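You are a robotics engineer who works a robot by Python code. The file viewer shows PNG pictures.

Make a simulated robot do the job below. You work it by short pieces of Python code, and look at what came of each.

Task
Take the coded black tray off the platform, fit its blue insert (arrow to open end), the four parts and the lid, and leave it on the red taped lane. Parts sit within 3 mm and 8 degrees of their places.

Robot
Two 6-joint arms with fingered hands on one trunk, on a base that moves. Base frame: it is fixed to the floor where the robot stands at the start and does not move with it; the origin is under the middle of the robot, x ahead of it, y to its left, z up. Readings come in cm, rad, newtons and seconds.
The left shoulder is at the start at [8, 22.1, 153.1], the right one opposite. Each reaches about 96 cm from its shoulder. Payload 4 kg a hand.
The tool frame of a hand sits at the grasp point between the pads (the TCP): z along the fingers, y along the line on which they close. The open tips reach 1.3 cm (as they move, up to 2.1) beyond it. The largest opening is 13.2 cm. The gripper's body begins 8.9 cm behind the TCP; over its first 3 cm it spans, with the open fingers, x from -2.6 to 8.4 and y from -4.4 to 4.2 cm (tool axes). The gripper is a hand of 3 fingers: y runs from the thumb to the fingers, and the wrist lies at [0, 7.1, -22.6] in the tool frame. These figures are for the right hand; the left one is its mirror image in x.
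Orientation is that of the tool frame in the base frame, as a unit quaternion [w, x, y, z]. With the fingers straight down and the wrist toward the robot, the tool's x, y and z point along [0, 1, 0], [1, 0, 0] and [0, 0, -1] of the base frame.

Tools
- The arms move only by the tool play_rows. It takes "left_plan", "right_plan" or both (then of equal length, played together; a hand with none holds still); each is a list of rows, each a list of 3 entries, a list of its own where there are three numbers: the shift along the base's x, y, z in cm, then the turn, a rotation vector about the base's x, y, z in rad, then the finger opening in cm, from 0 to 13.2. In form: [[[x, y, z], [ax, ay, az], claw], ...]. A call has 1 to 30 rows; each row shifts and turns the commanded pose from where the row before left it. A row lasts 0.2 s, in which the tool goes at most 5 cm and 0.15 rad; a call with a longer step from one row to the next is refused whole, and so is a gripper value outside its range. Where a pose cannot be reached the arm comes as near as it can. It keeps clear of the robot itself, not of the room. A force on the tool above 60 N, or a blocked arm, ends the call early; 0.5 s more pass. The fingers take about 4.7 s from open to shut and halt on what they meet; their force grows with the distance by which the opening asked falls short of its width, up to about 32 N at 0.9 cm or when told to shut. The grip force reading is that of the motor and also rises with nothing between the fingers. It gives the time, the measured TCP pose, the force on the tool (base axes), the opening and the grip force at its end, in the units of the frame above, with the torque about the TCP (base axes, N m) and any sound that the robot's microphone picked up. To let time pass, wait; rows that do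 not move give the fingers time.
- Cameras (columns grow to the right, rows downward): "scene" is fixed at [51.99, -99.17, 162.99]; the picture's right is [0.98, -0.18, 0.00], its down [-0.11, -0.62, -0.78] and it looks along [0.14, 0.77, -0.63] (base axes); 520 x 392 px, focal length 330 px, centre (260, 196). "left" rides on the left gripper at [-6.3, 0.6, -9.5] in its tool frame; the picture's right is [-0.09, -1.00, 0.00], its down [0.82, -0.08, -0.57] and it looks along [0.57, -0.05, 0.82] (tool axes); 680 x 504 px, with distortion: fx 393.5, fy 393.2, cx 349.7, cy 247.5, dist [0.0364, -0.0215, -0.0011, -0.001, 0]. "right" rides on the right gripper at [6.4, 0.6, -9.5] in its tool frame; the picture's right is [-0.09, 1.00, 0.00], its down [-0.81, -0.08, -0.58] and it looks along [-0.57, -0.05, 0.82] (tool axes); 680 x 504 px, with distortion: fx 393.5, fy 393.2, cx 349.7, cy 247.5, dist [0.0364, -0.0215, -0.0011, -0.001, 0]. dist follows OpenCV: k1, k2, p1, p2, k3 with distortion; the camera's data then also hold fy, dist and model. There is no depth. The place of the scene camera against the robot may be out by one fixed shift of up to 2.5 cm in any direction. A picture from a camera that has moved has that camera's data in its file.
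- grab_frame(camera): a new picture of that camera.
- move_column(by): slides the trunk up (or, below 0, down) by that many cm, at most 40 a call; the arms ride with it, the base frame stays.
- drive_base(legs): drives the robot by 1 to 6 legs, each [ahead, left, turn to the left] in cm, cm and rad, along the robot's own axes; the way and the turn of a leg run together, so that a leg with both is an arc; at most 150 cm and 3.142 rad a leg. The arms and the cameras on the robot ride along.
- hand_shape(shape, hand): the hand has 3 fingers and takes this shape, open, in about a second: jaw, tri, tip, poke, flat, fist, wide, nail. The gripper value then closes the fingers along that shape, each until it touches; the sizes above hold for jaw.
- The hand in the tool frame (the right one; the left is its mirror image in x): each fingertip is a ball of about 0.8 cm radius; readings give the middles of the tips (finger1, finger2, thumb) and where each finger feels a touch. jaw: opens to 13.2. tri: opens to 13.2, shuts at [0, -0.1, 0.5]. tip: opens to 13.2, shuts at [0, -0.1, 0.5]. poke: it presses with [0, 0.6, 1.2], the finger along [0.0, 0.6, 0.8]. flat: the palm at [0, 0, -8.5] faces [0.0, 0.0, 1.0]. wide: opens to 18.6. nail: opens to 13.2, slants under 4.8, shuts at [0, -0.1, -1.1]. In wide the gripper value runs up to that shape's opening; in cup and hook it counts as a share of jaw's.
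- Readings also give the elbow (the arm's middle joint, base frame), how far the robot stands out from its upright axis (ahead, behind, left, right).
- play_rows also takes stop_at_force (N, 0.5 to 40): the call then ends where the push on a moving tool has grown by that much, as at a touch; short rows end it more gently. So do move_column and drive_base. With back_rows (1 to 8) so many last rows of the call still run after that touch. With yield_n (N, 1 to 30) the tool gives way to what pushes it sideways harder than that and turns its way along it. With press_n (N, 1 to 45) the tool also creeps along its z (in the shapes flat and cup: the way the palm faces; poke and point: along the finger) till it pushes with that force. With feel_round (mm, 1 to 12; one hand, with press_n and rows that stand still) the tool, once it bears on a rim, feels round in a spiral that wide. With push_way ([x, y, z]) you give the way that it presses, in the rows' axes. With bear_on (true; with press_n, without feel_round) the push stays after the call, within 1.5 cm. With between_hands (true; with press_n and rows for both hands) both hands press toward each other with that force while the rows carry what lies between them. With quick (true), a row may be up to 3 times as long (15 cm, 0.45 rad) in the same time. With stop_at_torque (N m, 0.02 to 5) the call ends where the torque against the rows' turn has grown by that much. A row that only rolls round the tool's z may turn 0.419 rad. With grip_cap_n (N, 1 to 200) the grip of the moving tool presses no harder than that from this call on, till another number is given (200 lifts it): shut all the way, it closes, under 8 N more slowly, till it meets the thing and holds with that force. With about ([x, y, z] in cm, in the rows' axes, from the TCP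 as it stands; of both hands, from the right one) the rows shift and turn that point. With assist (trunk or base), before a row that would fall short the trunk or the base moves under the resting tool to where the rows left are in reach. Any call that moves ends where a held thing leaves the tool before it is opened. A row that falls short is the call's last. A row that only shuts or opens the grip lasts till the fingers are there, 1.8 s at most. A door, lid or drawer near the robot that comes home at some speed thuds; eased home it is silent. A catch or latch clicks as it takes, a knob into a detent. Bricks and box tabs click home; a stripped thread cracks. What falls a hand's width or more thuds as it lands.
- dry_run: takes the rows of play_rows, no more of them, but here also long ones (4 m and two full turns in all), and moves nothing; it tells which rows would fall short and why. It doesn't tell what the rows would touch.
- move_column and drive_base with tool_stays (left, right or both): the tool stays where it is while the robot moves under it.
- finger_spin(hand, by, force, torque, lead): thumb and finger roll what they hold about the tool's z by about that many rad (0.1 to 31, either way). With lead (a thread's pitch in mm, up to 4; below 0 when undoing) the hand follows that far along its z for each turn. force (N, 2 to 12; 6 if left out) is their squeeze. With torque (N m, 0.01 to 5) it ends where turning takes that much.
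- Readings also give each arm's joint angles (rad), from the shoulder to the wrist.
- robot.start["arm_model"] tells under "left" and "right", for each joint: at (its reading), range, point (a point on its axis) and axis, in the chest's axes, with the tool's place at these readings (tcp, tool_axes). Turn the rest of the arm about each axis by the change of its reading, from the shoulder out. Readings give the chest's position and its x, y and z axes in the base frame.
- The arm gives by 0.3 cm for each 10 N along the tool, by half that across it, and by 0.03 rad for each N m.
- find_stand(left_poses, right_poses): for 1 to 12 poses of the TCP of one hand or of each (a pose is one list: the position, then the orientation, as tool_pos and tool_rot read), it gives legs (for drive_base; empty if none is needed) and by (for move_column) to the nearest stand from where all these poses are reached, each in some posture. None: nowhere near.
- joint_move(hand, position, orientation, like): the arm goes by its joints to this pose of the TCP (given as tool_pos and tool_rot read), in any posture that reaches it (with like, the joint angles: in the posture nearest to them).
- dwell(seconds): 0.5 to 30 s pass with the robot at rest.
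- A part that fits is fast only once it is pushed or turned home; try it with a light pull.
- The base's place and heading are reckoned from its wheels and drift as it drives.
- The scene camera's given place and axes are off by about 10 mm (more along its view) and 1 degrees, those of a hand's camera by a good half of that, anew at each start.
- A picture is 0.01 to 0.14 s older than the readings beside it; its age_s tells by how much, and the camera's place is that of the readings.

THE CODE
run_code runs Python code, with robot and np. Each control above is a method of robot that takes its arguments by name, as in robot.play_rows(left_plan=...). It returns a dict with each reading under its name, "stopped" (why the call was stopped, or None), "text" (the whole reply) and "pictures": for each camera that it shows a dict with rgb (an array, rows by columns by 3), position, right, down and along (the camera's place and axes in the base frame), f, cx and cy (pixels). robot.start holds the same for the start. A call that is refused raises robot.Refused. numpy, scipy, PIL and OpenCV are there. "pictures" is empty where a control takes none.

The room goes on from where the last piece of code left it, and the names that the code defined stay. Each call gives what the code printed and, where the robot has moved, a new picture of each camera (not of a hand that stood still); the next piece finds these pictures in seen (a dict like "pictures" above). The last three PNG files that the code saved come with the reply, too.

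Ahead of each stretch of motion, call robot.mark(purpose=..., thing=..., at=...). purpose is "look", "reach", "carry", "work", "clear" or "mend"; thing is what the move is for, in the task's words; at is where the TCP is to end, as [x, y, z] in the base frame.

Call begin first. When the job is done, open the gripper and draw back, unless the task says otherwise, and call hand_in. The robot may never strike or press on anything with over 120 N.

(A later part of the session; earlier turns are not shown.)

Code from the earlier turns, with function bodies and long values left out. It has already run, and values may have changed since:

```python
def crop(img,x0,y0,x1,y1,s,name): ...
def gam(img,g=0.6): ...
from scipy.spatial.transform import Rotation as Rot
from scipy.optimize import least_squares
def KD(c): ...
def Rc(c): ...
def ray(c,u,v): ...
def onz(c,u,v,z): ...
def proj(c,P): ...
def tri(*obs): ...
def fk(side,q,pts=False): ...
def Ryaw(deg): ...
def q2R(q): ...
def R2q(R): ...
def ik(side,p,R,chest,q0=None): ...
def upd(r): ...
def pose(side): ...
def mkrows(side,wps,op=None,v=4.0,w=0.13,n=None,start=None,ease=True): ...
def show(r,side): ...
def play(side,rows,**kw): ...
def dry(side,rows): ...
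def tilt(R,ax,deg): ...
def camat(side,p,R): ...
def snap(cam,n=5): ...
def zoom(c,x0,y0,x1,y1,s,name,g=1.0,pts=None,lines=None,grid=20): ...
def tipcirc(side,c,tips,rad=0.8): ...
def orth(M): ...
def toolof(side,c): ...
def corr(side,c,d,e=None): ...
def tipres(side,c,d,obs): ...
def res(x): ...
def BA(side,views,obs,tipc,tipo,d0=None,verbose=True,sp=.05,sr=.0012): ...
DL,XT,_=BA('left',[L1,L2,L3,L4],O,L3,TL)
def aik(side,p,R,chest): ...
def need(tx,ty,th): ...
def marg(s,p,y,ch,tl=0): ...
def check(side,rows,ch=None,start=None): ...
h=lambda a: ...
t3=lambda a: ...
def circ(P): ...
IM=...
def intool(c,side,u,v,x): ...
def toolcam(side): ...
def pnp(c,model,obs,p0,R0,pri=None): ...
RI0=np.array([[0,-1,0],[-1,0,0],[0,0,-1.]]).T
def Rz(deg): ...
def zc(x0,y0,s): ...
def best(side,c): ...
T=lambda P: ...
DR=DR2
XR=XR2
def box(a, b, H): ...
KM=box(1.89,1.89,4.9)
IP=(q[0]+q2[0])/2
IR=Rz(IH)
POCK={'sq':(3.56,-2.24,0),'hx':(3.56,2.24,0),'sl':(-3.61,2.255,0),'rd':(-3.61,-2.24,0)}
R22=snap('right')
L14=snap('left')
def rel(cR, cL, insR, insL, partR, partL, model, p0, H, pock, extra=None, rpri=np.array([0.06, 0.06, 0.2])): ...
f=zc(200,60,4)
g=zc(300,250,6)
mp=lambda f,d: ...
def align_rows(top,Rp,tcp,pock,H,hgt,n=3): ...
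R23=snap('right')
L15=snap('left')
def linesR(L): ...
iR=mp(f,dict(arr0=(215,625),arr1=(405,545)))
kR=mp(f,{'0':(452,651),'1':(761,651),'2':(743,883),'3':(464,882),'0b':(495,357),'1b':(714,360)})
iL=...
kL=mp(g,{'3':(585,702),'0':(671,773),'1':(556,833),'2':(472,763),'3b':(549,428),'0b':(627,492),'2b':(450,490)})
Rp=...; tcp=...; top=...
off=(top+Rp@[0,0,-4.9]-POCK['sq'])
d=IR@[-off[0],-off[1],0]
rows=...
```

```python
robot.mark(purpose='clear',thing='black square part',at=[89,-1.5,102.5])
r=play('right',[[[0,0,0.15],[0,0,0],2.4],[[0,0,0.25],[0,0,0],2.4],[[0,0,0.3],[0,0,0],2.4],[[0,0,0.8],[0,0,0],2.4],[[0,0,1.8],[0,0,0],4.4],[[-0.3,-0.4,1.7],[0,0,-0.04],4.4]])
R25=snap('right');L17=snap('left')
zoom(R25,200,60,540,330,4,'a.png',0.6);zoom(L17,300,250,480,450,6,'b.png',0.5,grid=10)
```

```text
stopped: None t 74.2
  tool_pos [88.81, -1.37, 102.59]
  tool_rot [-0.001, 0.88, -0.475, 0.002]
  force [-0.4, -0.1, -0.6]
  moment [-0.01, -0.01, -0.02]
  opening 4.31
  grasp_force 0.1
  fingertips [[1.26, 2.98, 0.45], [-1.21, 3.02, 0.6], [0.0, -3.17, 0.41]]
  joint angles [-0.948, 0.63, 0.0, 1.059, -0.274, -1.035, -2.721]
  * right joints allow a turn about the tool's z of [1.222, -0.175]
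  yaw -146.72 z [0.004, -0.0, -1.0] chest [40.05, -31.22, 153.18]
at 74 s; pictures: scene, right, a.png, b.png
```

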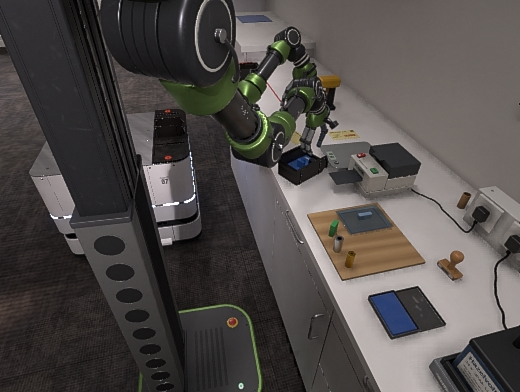

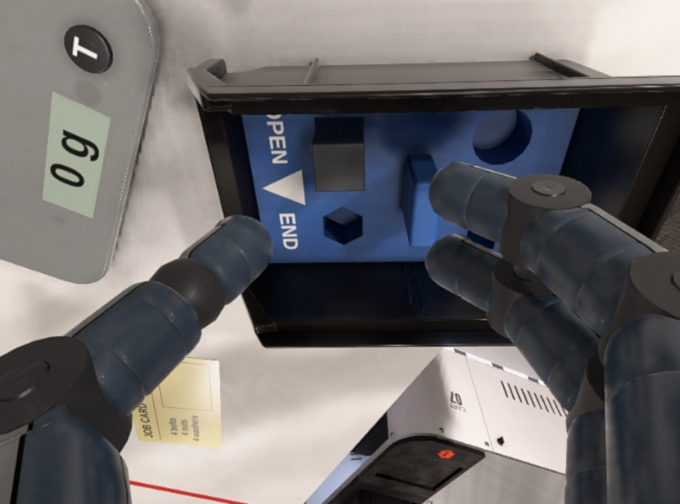

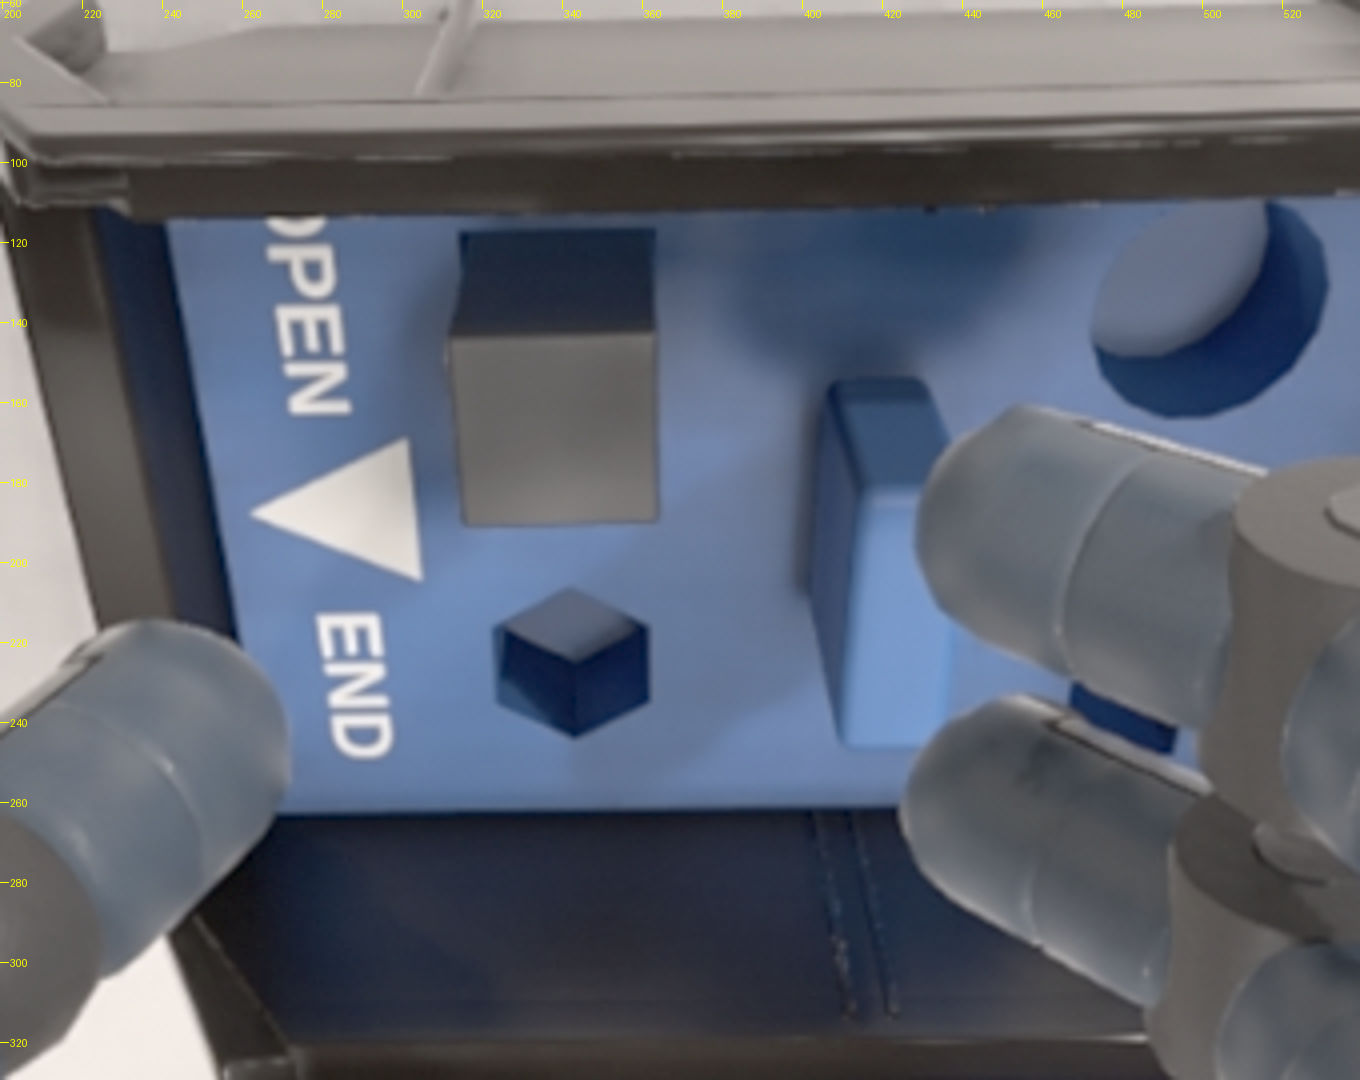

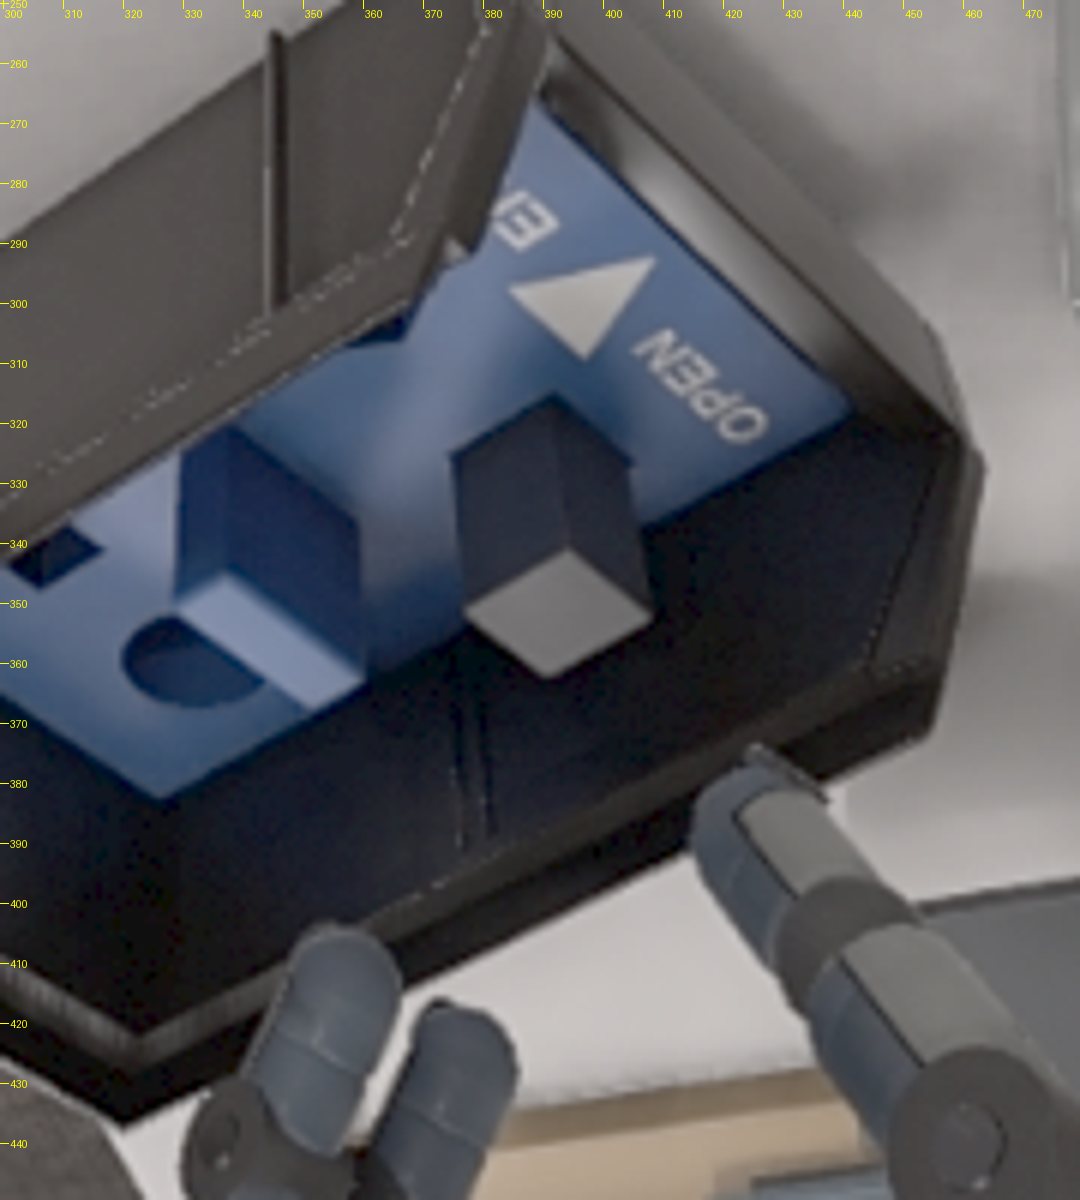

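```python
iR=mp(f,dict(sq0=(459,232),sq1=(656,227),arr0=(247,514),arr1=(409,435),arr2=(424,583),hx0=(571,587),hx1=(650,626),hx2=(651,701),hx3=(575,739),hx4=(497,703),hx5=(493,628)))
kR=mp(f,{'0':(449,337),'1':(656,332),'2':(659,521),'3':(463,526)})
iL=mp(g,dict(i_br=(160,801),arr0=(657,256),arr1=(586,361),arr2=(507,290),sq0=(636,461),sq3=(554,393),sq2=(450,455),sl1=(40,588),sl0=(105,549)))
kL=mp(g,{'3':(570,547),'0':(653,617),'1':(547,679),'2':(463,611)})
rel(R25,L17,iR,iL,kR,kL,KM,np.array(POCK['sq'])+[0,0,3],4.9,POCK['sq'])
G=np.array([XR['g%d'%i] for i in range(4)]);gc=G.mean(0);gy=np.degrees(np.arctan2(*(G[3]-G[0]+G[2]-G[1])[1::-1]))+90;print(gc,gy)
robot.mark(purpose='reach',thing='green part',at=[gc[0],gc[1],96.8])
rows=mkrows('right',[([87,-19,103.5],Ryaw(172)),([gc[0],gc[1],100.2],Ryaw(gy))],op=3.6,v=3.8,w=0.14,start=best('right',R25));check('right',rows)
r=play('right',rows);R26=snap('right');print(toolof('right',R26)[0])
zoom(R26,200,60,540,330,4,'a.png',0.7,pts=proj(corr('right',R26,DR),G));zoom(R26,0,0,340,270,4,'b.png',0.7)
```

```text
cost 20.6 71 eR [ 0.05  0.1  -0.08] eL [-0.1   0.04  0.1 ]
top-pocket [-0.02 -0.01  2.97] bottom-pocket [-0.09  0.05 -1.93] rot [0.71 0.83 0.39]
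tcp [ 3.05 -2.29  8.34]
[ 85.23 -34.31  96.99] 136.63860487323075
right 11 [0.33 0.43 0.52 0.61 0.59 0.52 0.46 0.41 0.37 0.33 0.32]
stopped: None t 76.9
  tool_pos [85.43, -34.11, 100.14]
  tool_rot [0.001, -0.396, 0.918, 0.0]
  force [0.1, -0.6, -0.1]
  moment [0.0, -0.02, 0.01]
  opening 3.59
  grasp_force 0.0
  fingertips [[1.2, 2.61, 0.72], [-1.21, 2.64, 0.5], [0.0, -2.7, 0.38]]
  joint angles [-0.646, 0.077, 0.0, 1.805, -0.691, -1.695, -1.897]
  * right joints allow a turn about the tool's z of [0.524, -1.047]
  yaw 136.67 z [0.002, 0.001, -1.0] chest [40.04, -31.47, 153.12]
[ 85.45 -34.22 100.24]
at 77 s; pictures: scene, right, a.png, b.png
```

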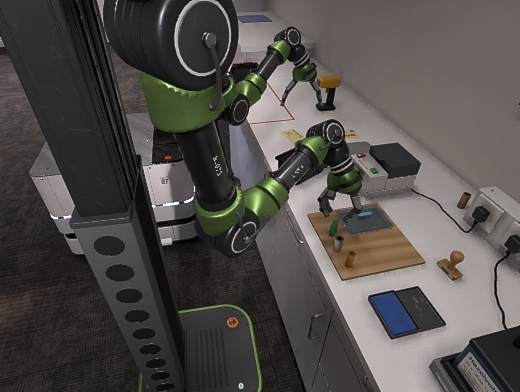

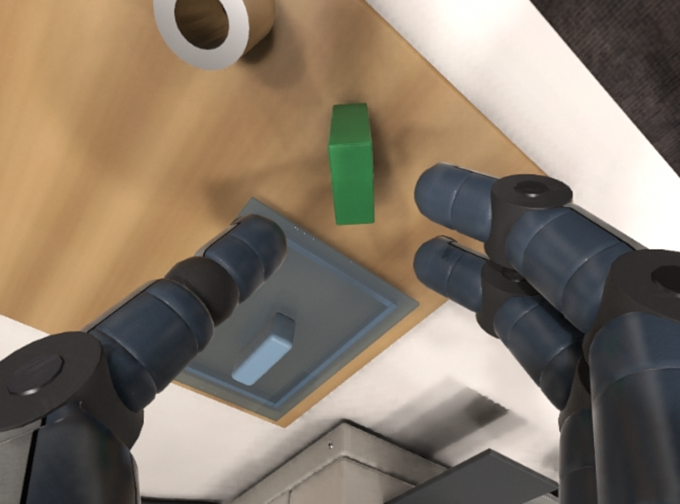

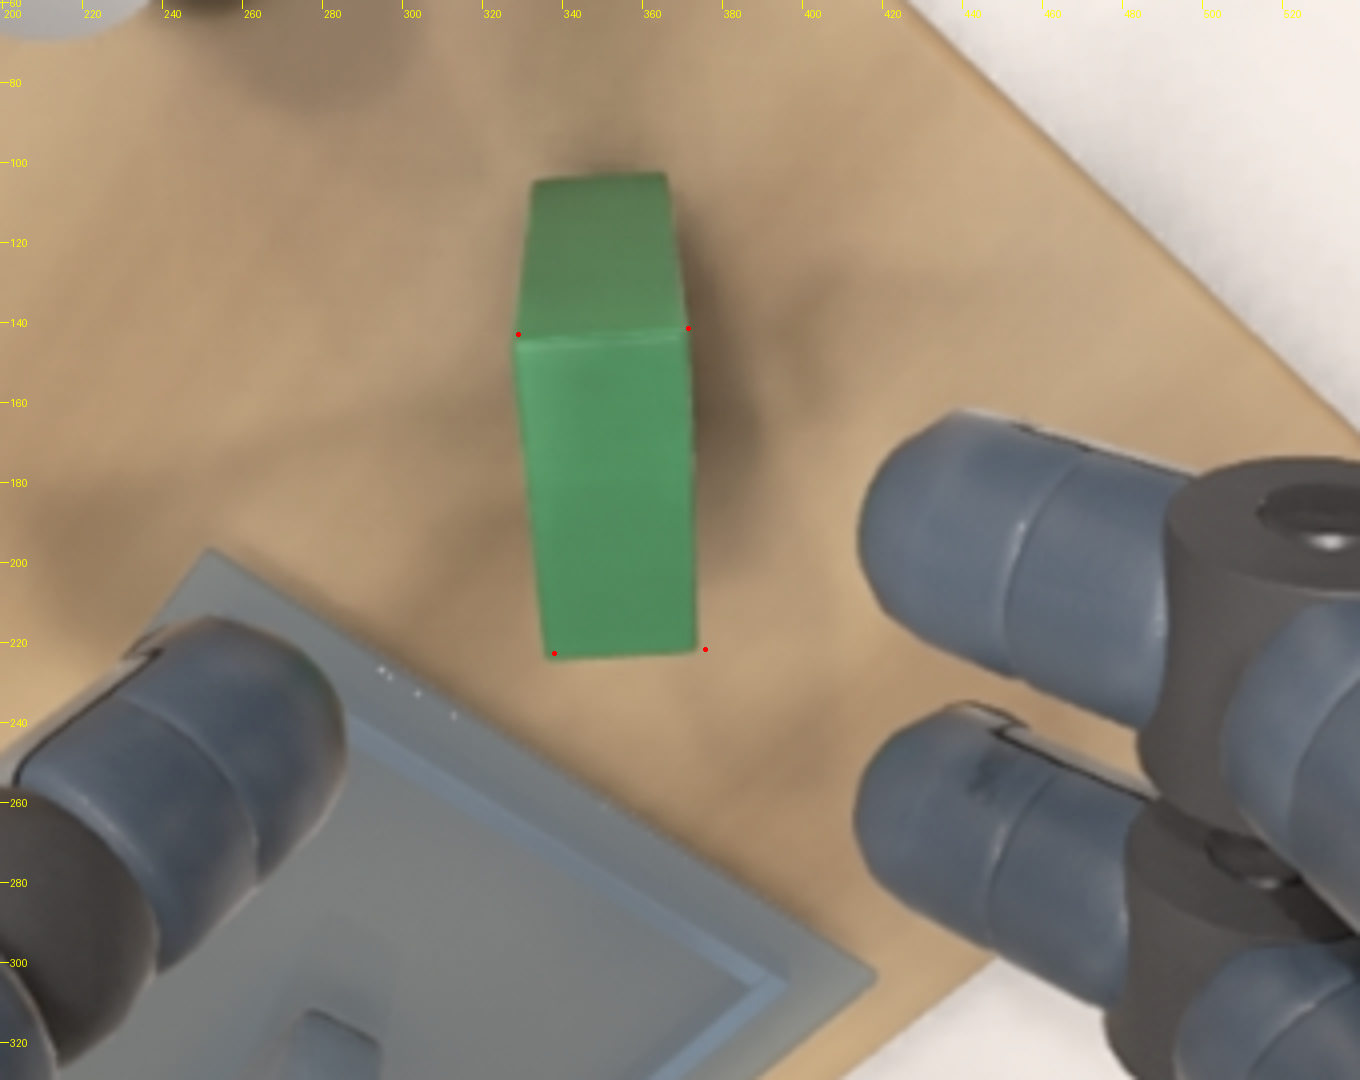

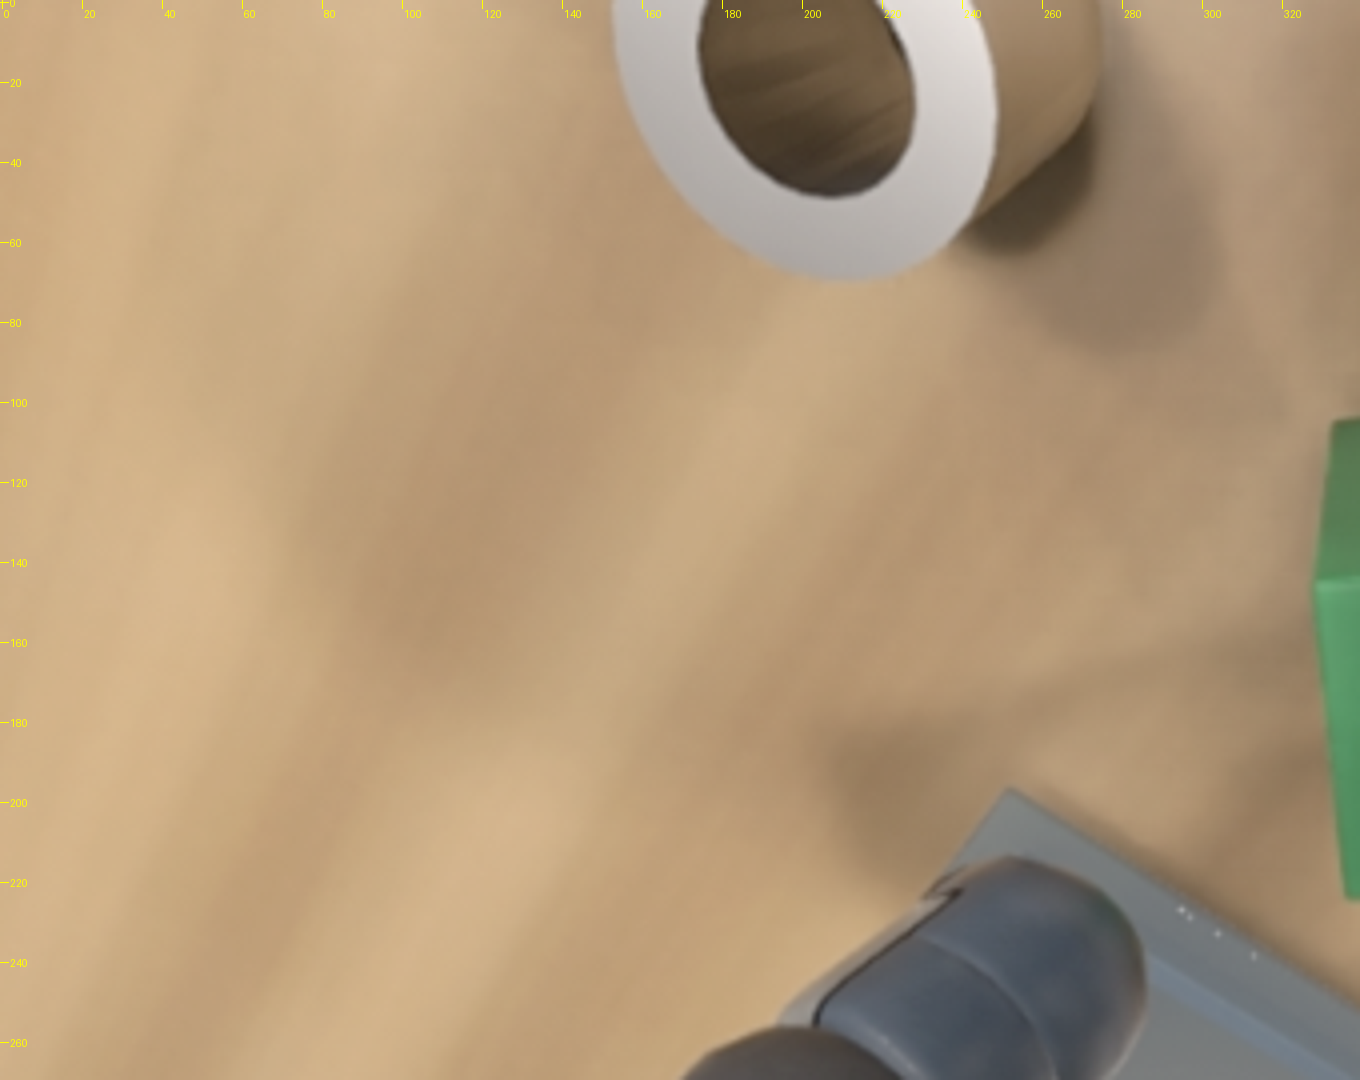

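```python
GM=box(1.32,2.9,4.35)
o=mp(f,{'0':(513,346),'1':(691,335),'2':(698,652),'3':(545,660),'0b':(532,180),'1b':(667,171)})
pt,Rt_=toolof('right',R26);Rv=Rt_.T@Rz(gy+180)
q=pnp(toolcam('right'),GM,o,Rt_.T@(gc-pt),Rv,np.array([1,1,.1,.003,.003,1]));print(q[0],q[2],q[3])
def goto_grip(c,pP,RP,want,op,n=4):
    pt,Rt_=toolof('right',c);Pw=pt+Rt_@pP;Rw=Rt_@RP;yaw=np.degrees(np.arctan2(-Rw[1,0],-Rw[0,0]));Rn=Ryaw(yaw)
    return mkrows('right',[(Pw-Rn@np.array(want),Rn)],op=op,n=n,start=(pt,Rt_))
r=play('right',goto_grip(R26,q[0],q[1],[0.05,0,-0.15],2.7));R27=snap('right')
zoom(R27,200,60,540,330,4,'a.png',0.7,pts=proj(toolcam('right'),np.array([GM[k] for k in o])@RI0.T+[0.05,0,-.15]))
```

```text
[0.24 0.06 3.12] [0.03 0.06 1.13] 0.598959773793729
stopped: None t 78.2
  tool_pos [85.26, -34.46, 96.93]
  tool_rot [-0.001, -0.387, 0.922, 0.0]
  force [0.5, -0.3, 0.3]
  moment [0.02, 0.0, -0.01]
  opening 2.91
  grasp_force 0.1
  fingertips [[1.21, 2.12, 0.5], [-1.14, 2.24, 0.52], [-0.01, -2.27, 0.42]]
  joint angles [-0.644, 0.063, 0.0, 1.726, -0.691, -1.639, -1.829]
  * right joints allow a turn about the tool's z of [0.524, -1.047]
  yaw 135.54 z [-0.002, -0.001, -1.0] chest [40.03, -31.45, 153.12]
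at 78 s; pictures: scene, right, a.png
```

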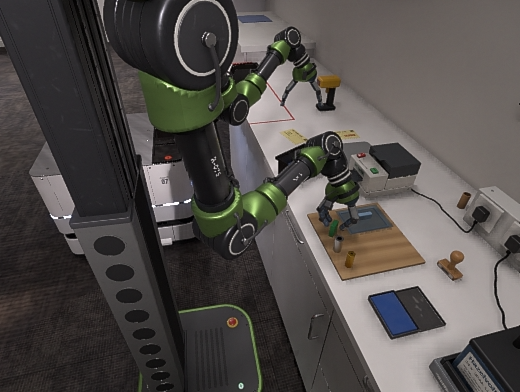

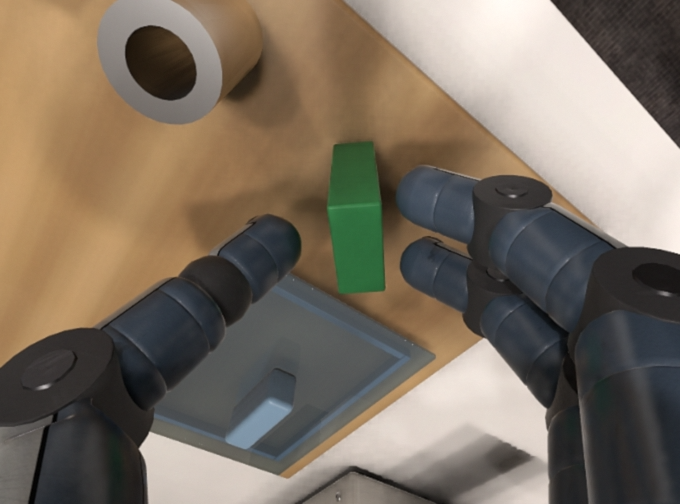

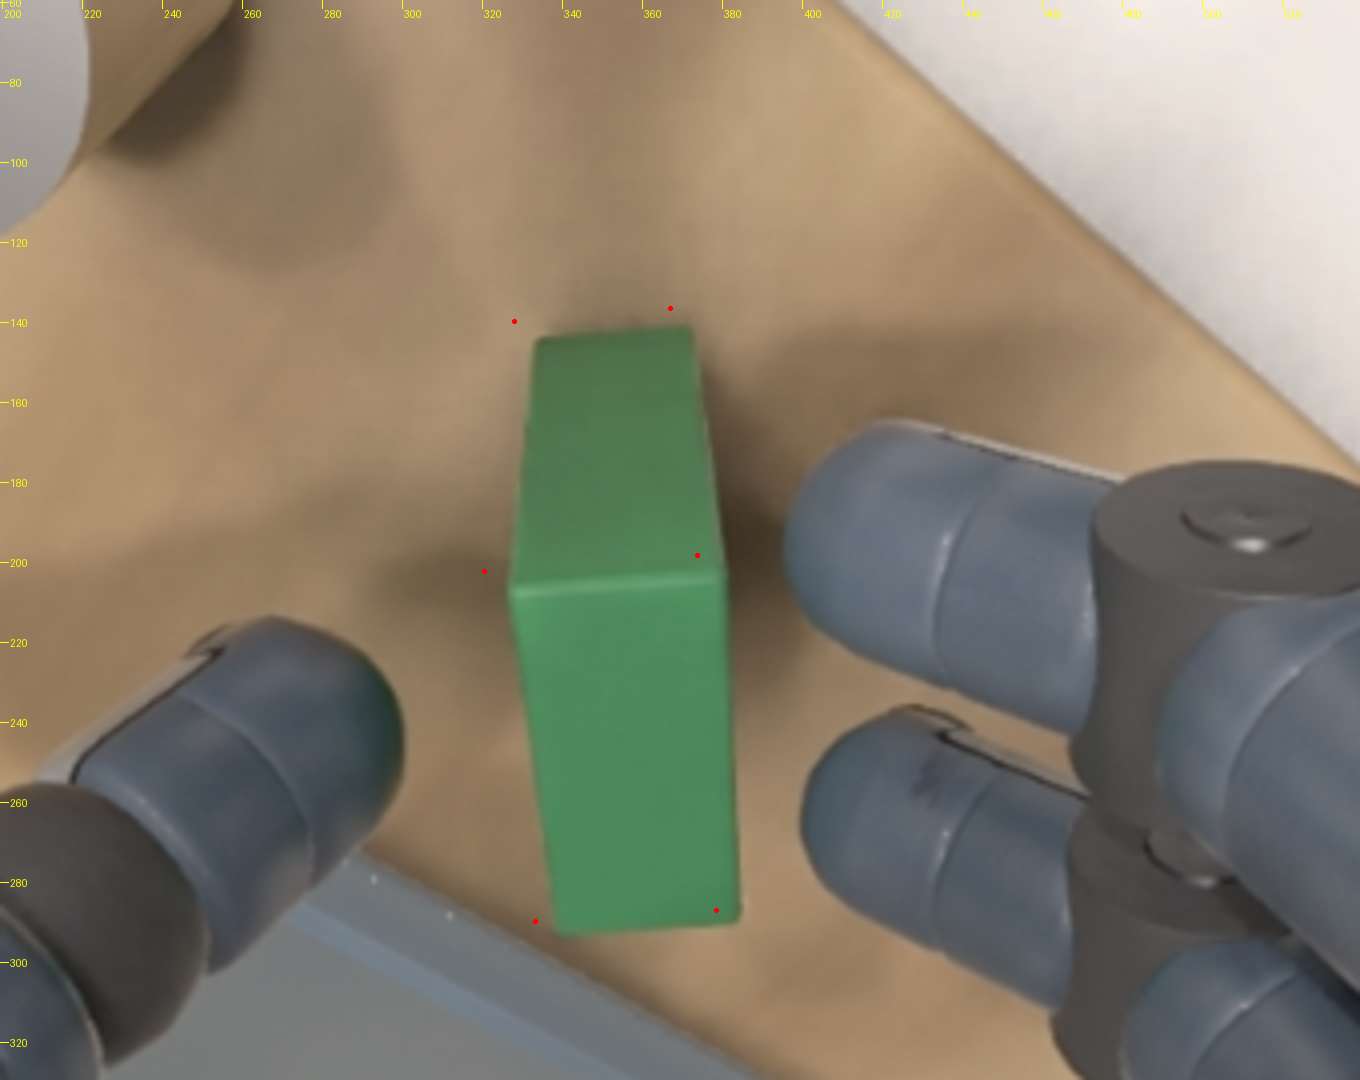

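```python
o=mp(f,{'0':(509,593),'1':(727,577),'2':(741,922),'3':(555,936),'0b':(535,339),'1b':(692,325)})
q=pnp(toolcam('right'),GM,o,[0,0,-.15],RI0,np.array([1,1,.3,.003,.003,1]));print(q[0],q[2],q[3])
p,R=pose('right');d=R@[q[0][0]-.03,q[0][1]*.8,0]
r=play('right',[[d.tolist(),[0,0,0],0],[[0,0,0],[0,0,0],0],[[0,0,0],[0,0,0],0]],grip_cap_n=8);R28=snap('right')
zoom(R28,200,60,540,330,4,'a.png',0.7)
```

```text
[-0.11  0.15 -0.15] [-0.02  0.02  0.09] 0.46340896543632887
stopped: None t 79.5
  tool_pos [85.2, -34.23, 97.04]
  tool_rot [-0.001, -0.387, 0.922, 0.0]
  force [0.7, 0.2, -0.1]
  moment [-0.01, 0.04, 0.0]
  opening 1.07
  grasp_force 7.5
  fingertips [[1.16, 1.18, 0.54], [-1.17, 1.13, 0.53], [-0.06, -1.71, 0.44]]
  joint angles [-0.649, 0.066, 0.0, 1.724, -0.691, -1.642, -1.826]
  * left_mean force [0.19, 0.04, 0.05]
  * right_mean force [0.08, 0.09, 0.23]
  * right_touch [[1.24, 0.51, 0.61], [-1.12, 0.33, 0.71], [-0.04, -0.97, 0.38]]
  * right joints allow a turn about the tool's z of [0.524, -1.047]
  yaw 135.54 z [-0.002, -0.001, -1.0] chest [40.02, -31.45, 153.12]
at 79 s; pictures: scene, right, a.png
```

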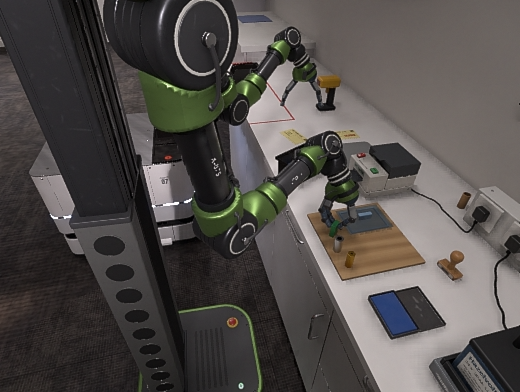

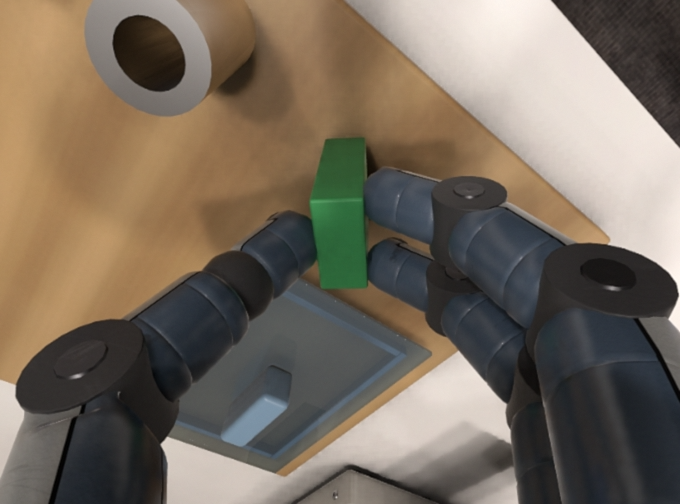

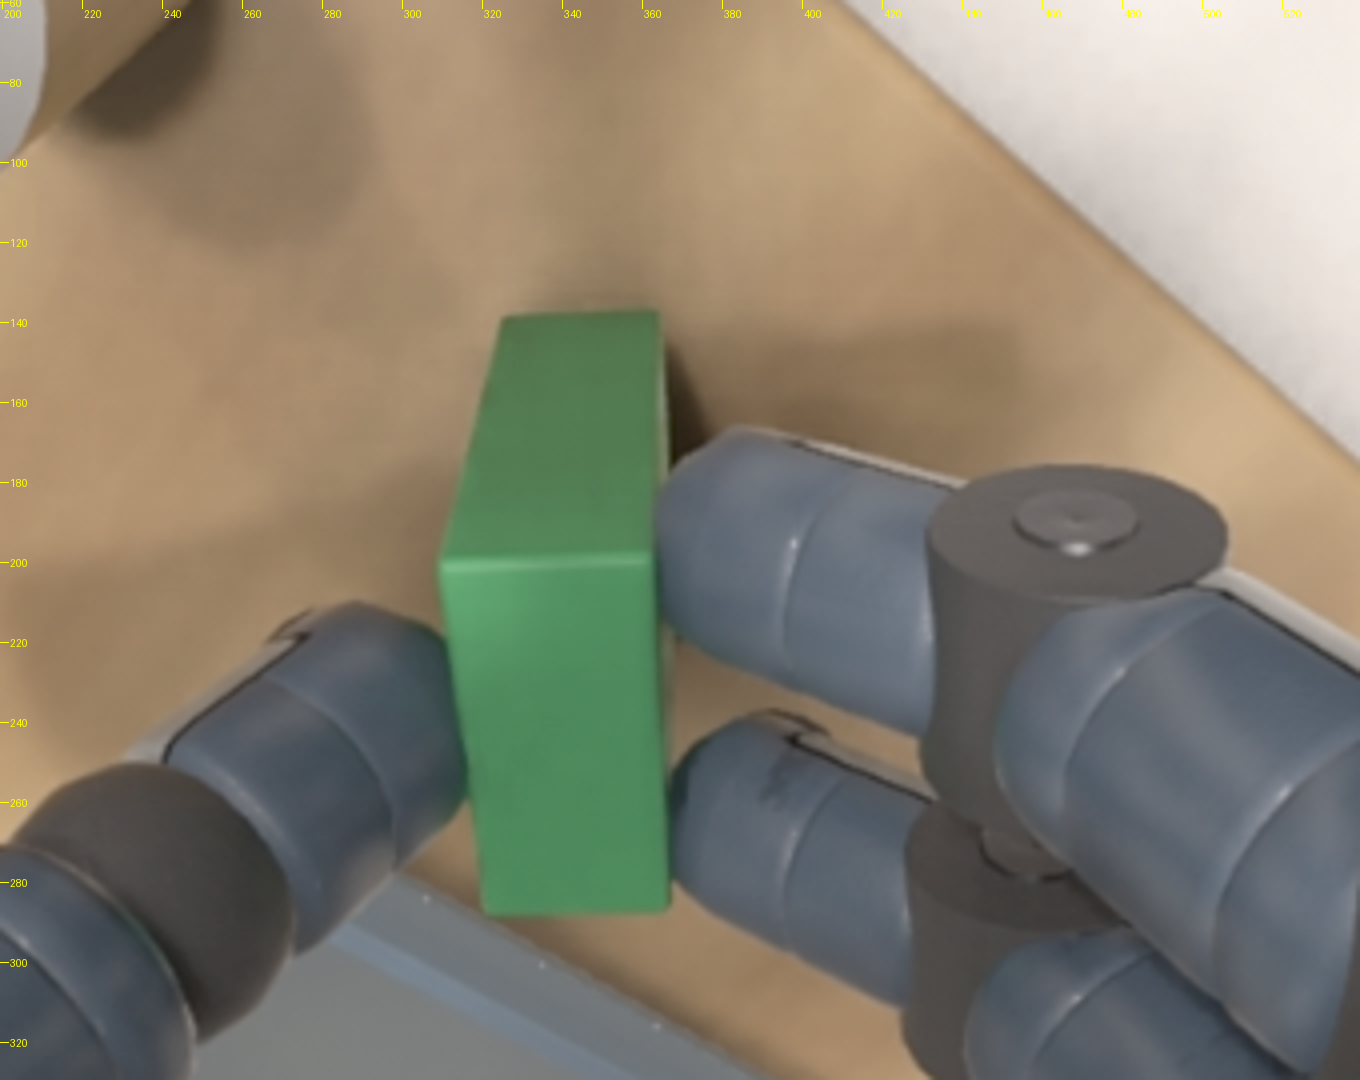

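```python
o=mp(f,{'0':(439,568),'1':(653,560),'2':(667,911),'3':(484,915),'0b':(501,316),'1b':(659,310)})
pG,RG,a,e=pnp(toolcam('right'),GM,o,[0,0,-.15],RI0,np.array([1,1,.3,.1,.01,1]));print(pG,a,e)
RG=Rot.from_rotvec([0,0,np.radians(a[2])]).as_matrix()@RI0
Rt=IR@RG.T;top=IP+IR@POCK['sl']+[0,0,4.35+3.0];tp=top-Rt@pG;print(tp)
robot.mark(purpose='carry',thing='green part',at=[tp[0],tp[1],97.8])
p,R=best('right',R28)
rows=mkrows('right',[(p+[0,0,2],R),([85.2,-27,104],Ryaw(155)),([82.3,-6,106],tilt(Rt,[0,0,1],-10)),([tp[0],tp[1],105],Rt),(tp,Rt)],op=0,v=3.2,w=0.135,start=(p+[0,0,.5],R))
rows=[[[0,0,.5],[0,0,0],0]]+rows;check('right',rows)
r=play('right',rows);R29=snap('right');L18=snap('left');print(toolof('right',R29)[0])
zoom(R29,140,30,480,300,4,'a.png',0.6);zoom(L18,240,280,420,480,6,'b.png',0.5,grid=10)
```

```text
[ 0.05 -0.32 -0.1 ] [-2.33  0.2   1.67] 0.2733210482256957
[ 80.58  -0.75 101.46]
right 15 [0.36 0.33 0.33 0.34 0.36 0.4  0.44 0.49 0.53 0.57 0.51 0.45 0.42 0.4  0.42]
stopped: None t 83.1
  tool_pos [80.62, -0.8, 101.46]
  tool_rot [0.002, 0.872, -0.489, -0.002]
  force [-0.8, -0.5, -0.9]
  moment [-0.04, 0.01, -0.03]
  opening 1.14
  grasp_force 7.7
  fingertips [[1.16, 1.18, 0.54], [-1.2, 1.2, 0.43], [-0.01, -1.42, 0.22]]
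  joint angles [-1.075, 0.504, 0.0, 1.236, -0.361, -1.14, -2.569]
  * right_touch [[1.24, 0.59, 0.42], [-1.1, 0.59, 0.51], [-0.04, -0.82, 0.41]]
  * right joints allow a turn about the tool's z of [1.571, -0.349]
  yaw -148.57 z [-0.005, -0.002, -1.0] chest [40.04, -31.34, 153.1]
[ 80.63  -0.79 101.43]
at 83 s; pictures: scene, right, a.png, b.png
```

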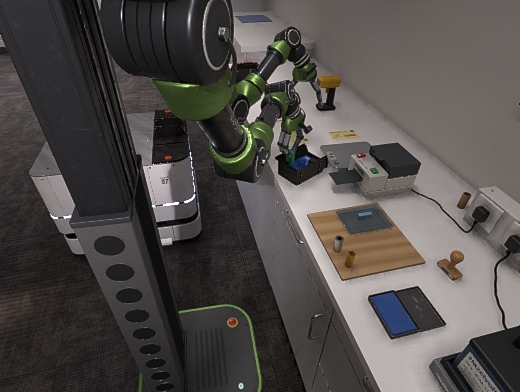

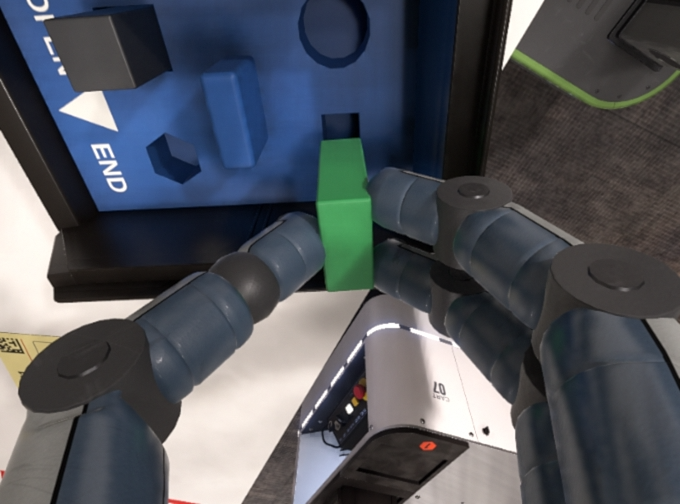

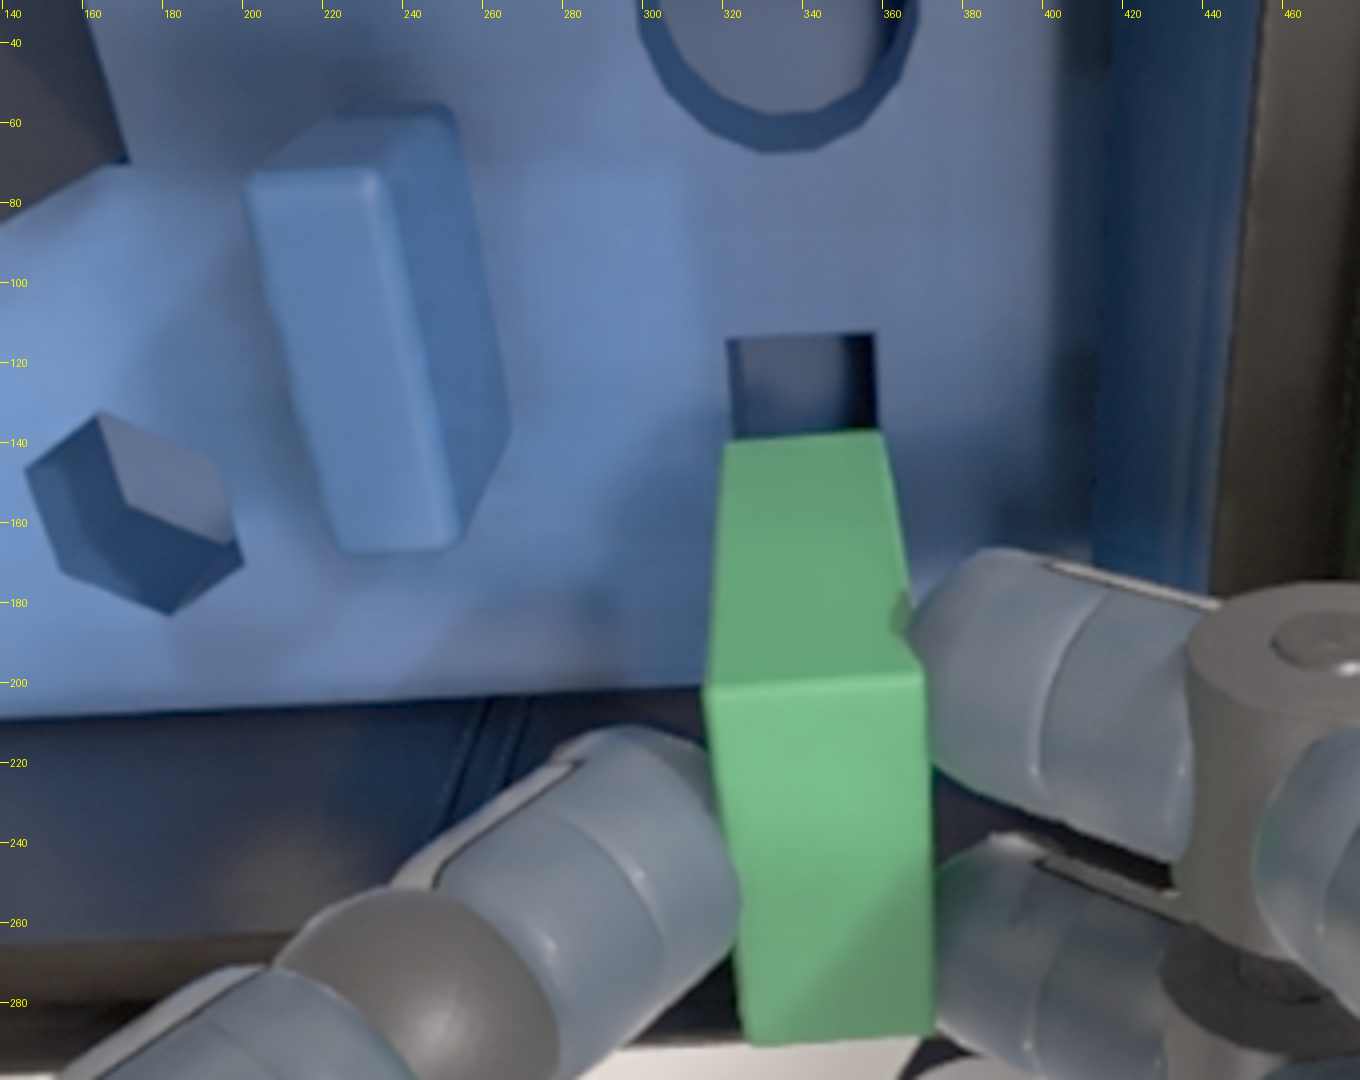

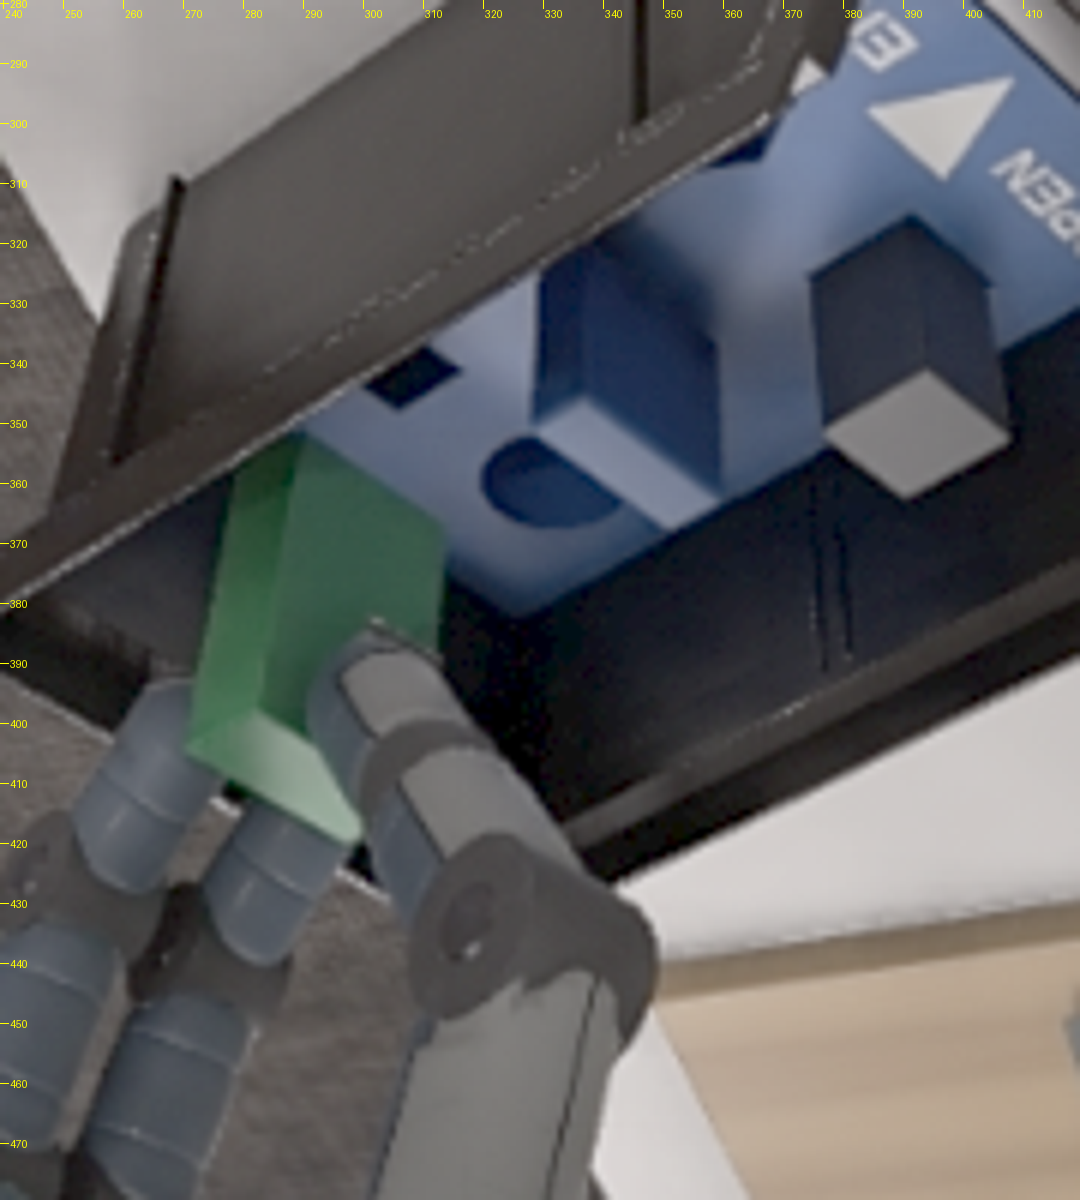

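```python
f2=zc(140,30,4);g2=zc(240,280,6)
iR=mp(f2,dict(sq2=(131,164),hx0=(100,410),hx2=(245,564),hx3=(171,616),hx4=(60,570),hx5=(24,468),sl0=(725,338),sl1=(877,331)))
gR=mp(f2,{'0':(702,687),'1':(925,677),'2':(934,1036),'3':(743,1046),'0b':(723,441),'1b':(882,431)})
iL=mp(g2,dict(i_br=(519,621),arr0=(1016,76),arr1=(945,181),arr2=(866,110),sq0=(994,282),sq3=(912,213),sq2=(808,276),sl1=(399,410),sl0=(463,369)))
gL=mp(g2,{'3':(257,708),'1':(347,848),'2':(185,751),'3b':(300,430),'0b':(446,526),'2b':(235,473)})
top,Rp,tcp=rel(R29,L18,iR,iL,gR,gL,GM,np.array(POCK['sl'])+[0,0,7.3],4.35,POCK['sl'],linesR([(f2((20,718)),1,4.515),(f2((690,685)),1,4.515),(f2((1105,200)),0,-6.56),(f2((1092,500)),0,-6.56)]))
cr=corr('right',R29,DR);print('back wall',[IR.T@(onz(cr,*f2(a),IP[2]+4.15)-IP) for a in ((1258,30),(1212,570))])
```

```text
cost 27.2 77 eR [-0.02 -0.   -0.06] eL [-0.05 -0.07  0.08]
top-pocket [-0.16 -0.14  7.36] bottom-pocket [-0.04 -0.12  3.02] rot [ 0.27 -1.54 -0.25]
tcp [-3.93  2.25  7.16]
back wall [array([-6.91, -2.22,  4.15]), array([-6.92,  1.65,  4.15])]
at 83 s; pictures: none, as the robot has not moved
```

```python
def align_rows(top,Rp,tcp,pock,H,hgt,n=3,lean=0):
    Rd=Rot.from_rotvec([0,np.radians(lean),0]).as_matrix();dR=Rd@Rp.T
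    new=np.array(pock)+Rd@[0,0,H+hgt]+dR@(tcp-top);d=IR@(new-tcp);w=IR@Rot.from_matrix(dR).as_rotvec()
    return [[(d/n).tolist(),(w/n).tolist(),0]]*n
r=play('right',align_rows(top,Rp,tcp,POCK['sl'],4.35,0.55,n=4,lean=5));R30=snap('right');L19=snap('left')
zoom(R30,140,30,480,300,4,'a.png',0.6);zoom(L19,240,280,420,480,6,'b.png',0.5,grid=10)
```

```text
stopped: None t 84.4
  tool_pos [80.86, -0.33, 98.92]
  tool_rot [0.052, 0.871, -0.488, -0.027]
  force [-0.4, 0.3, 0.1]
  moment [0.03, -0.02, -0.01]
  opening 1.16
  grasp_force 8.2
  fingertips [[1.16, 1.18, 0.54], [-1.25, 1.14, 0.5], [0.02, -1.53, 0.4]]
  joint angles [-1.052, 0.602, 0.0, 1.019, -0.302, -1.115, -2.581]
  * right_touch [[1.22, 0.63, 0.5], [-1.08, 0.53, 0.51], [0.04, -0.76, 0.39]]
  * right joints allow a turn about the tool's z of [1.047, -0.349]
  yaw -148.53 z [-0.098, -0.064, -0.993] chest [40.07, -31.3, 153.1]
at 84 s; pictures: scene, right, a.png, b.png
```

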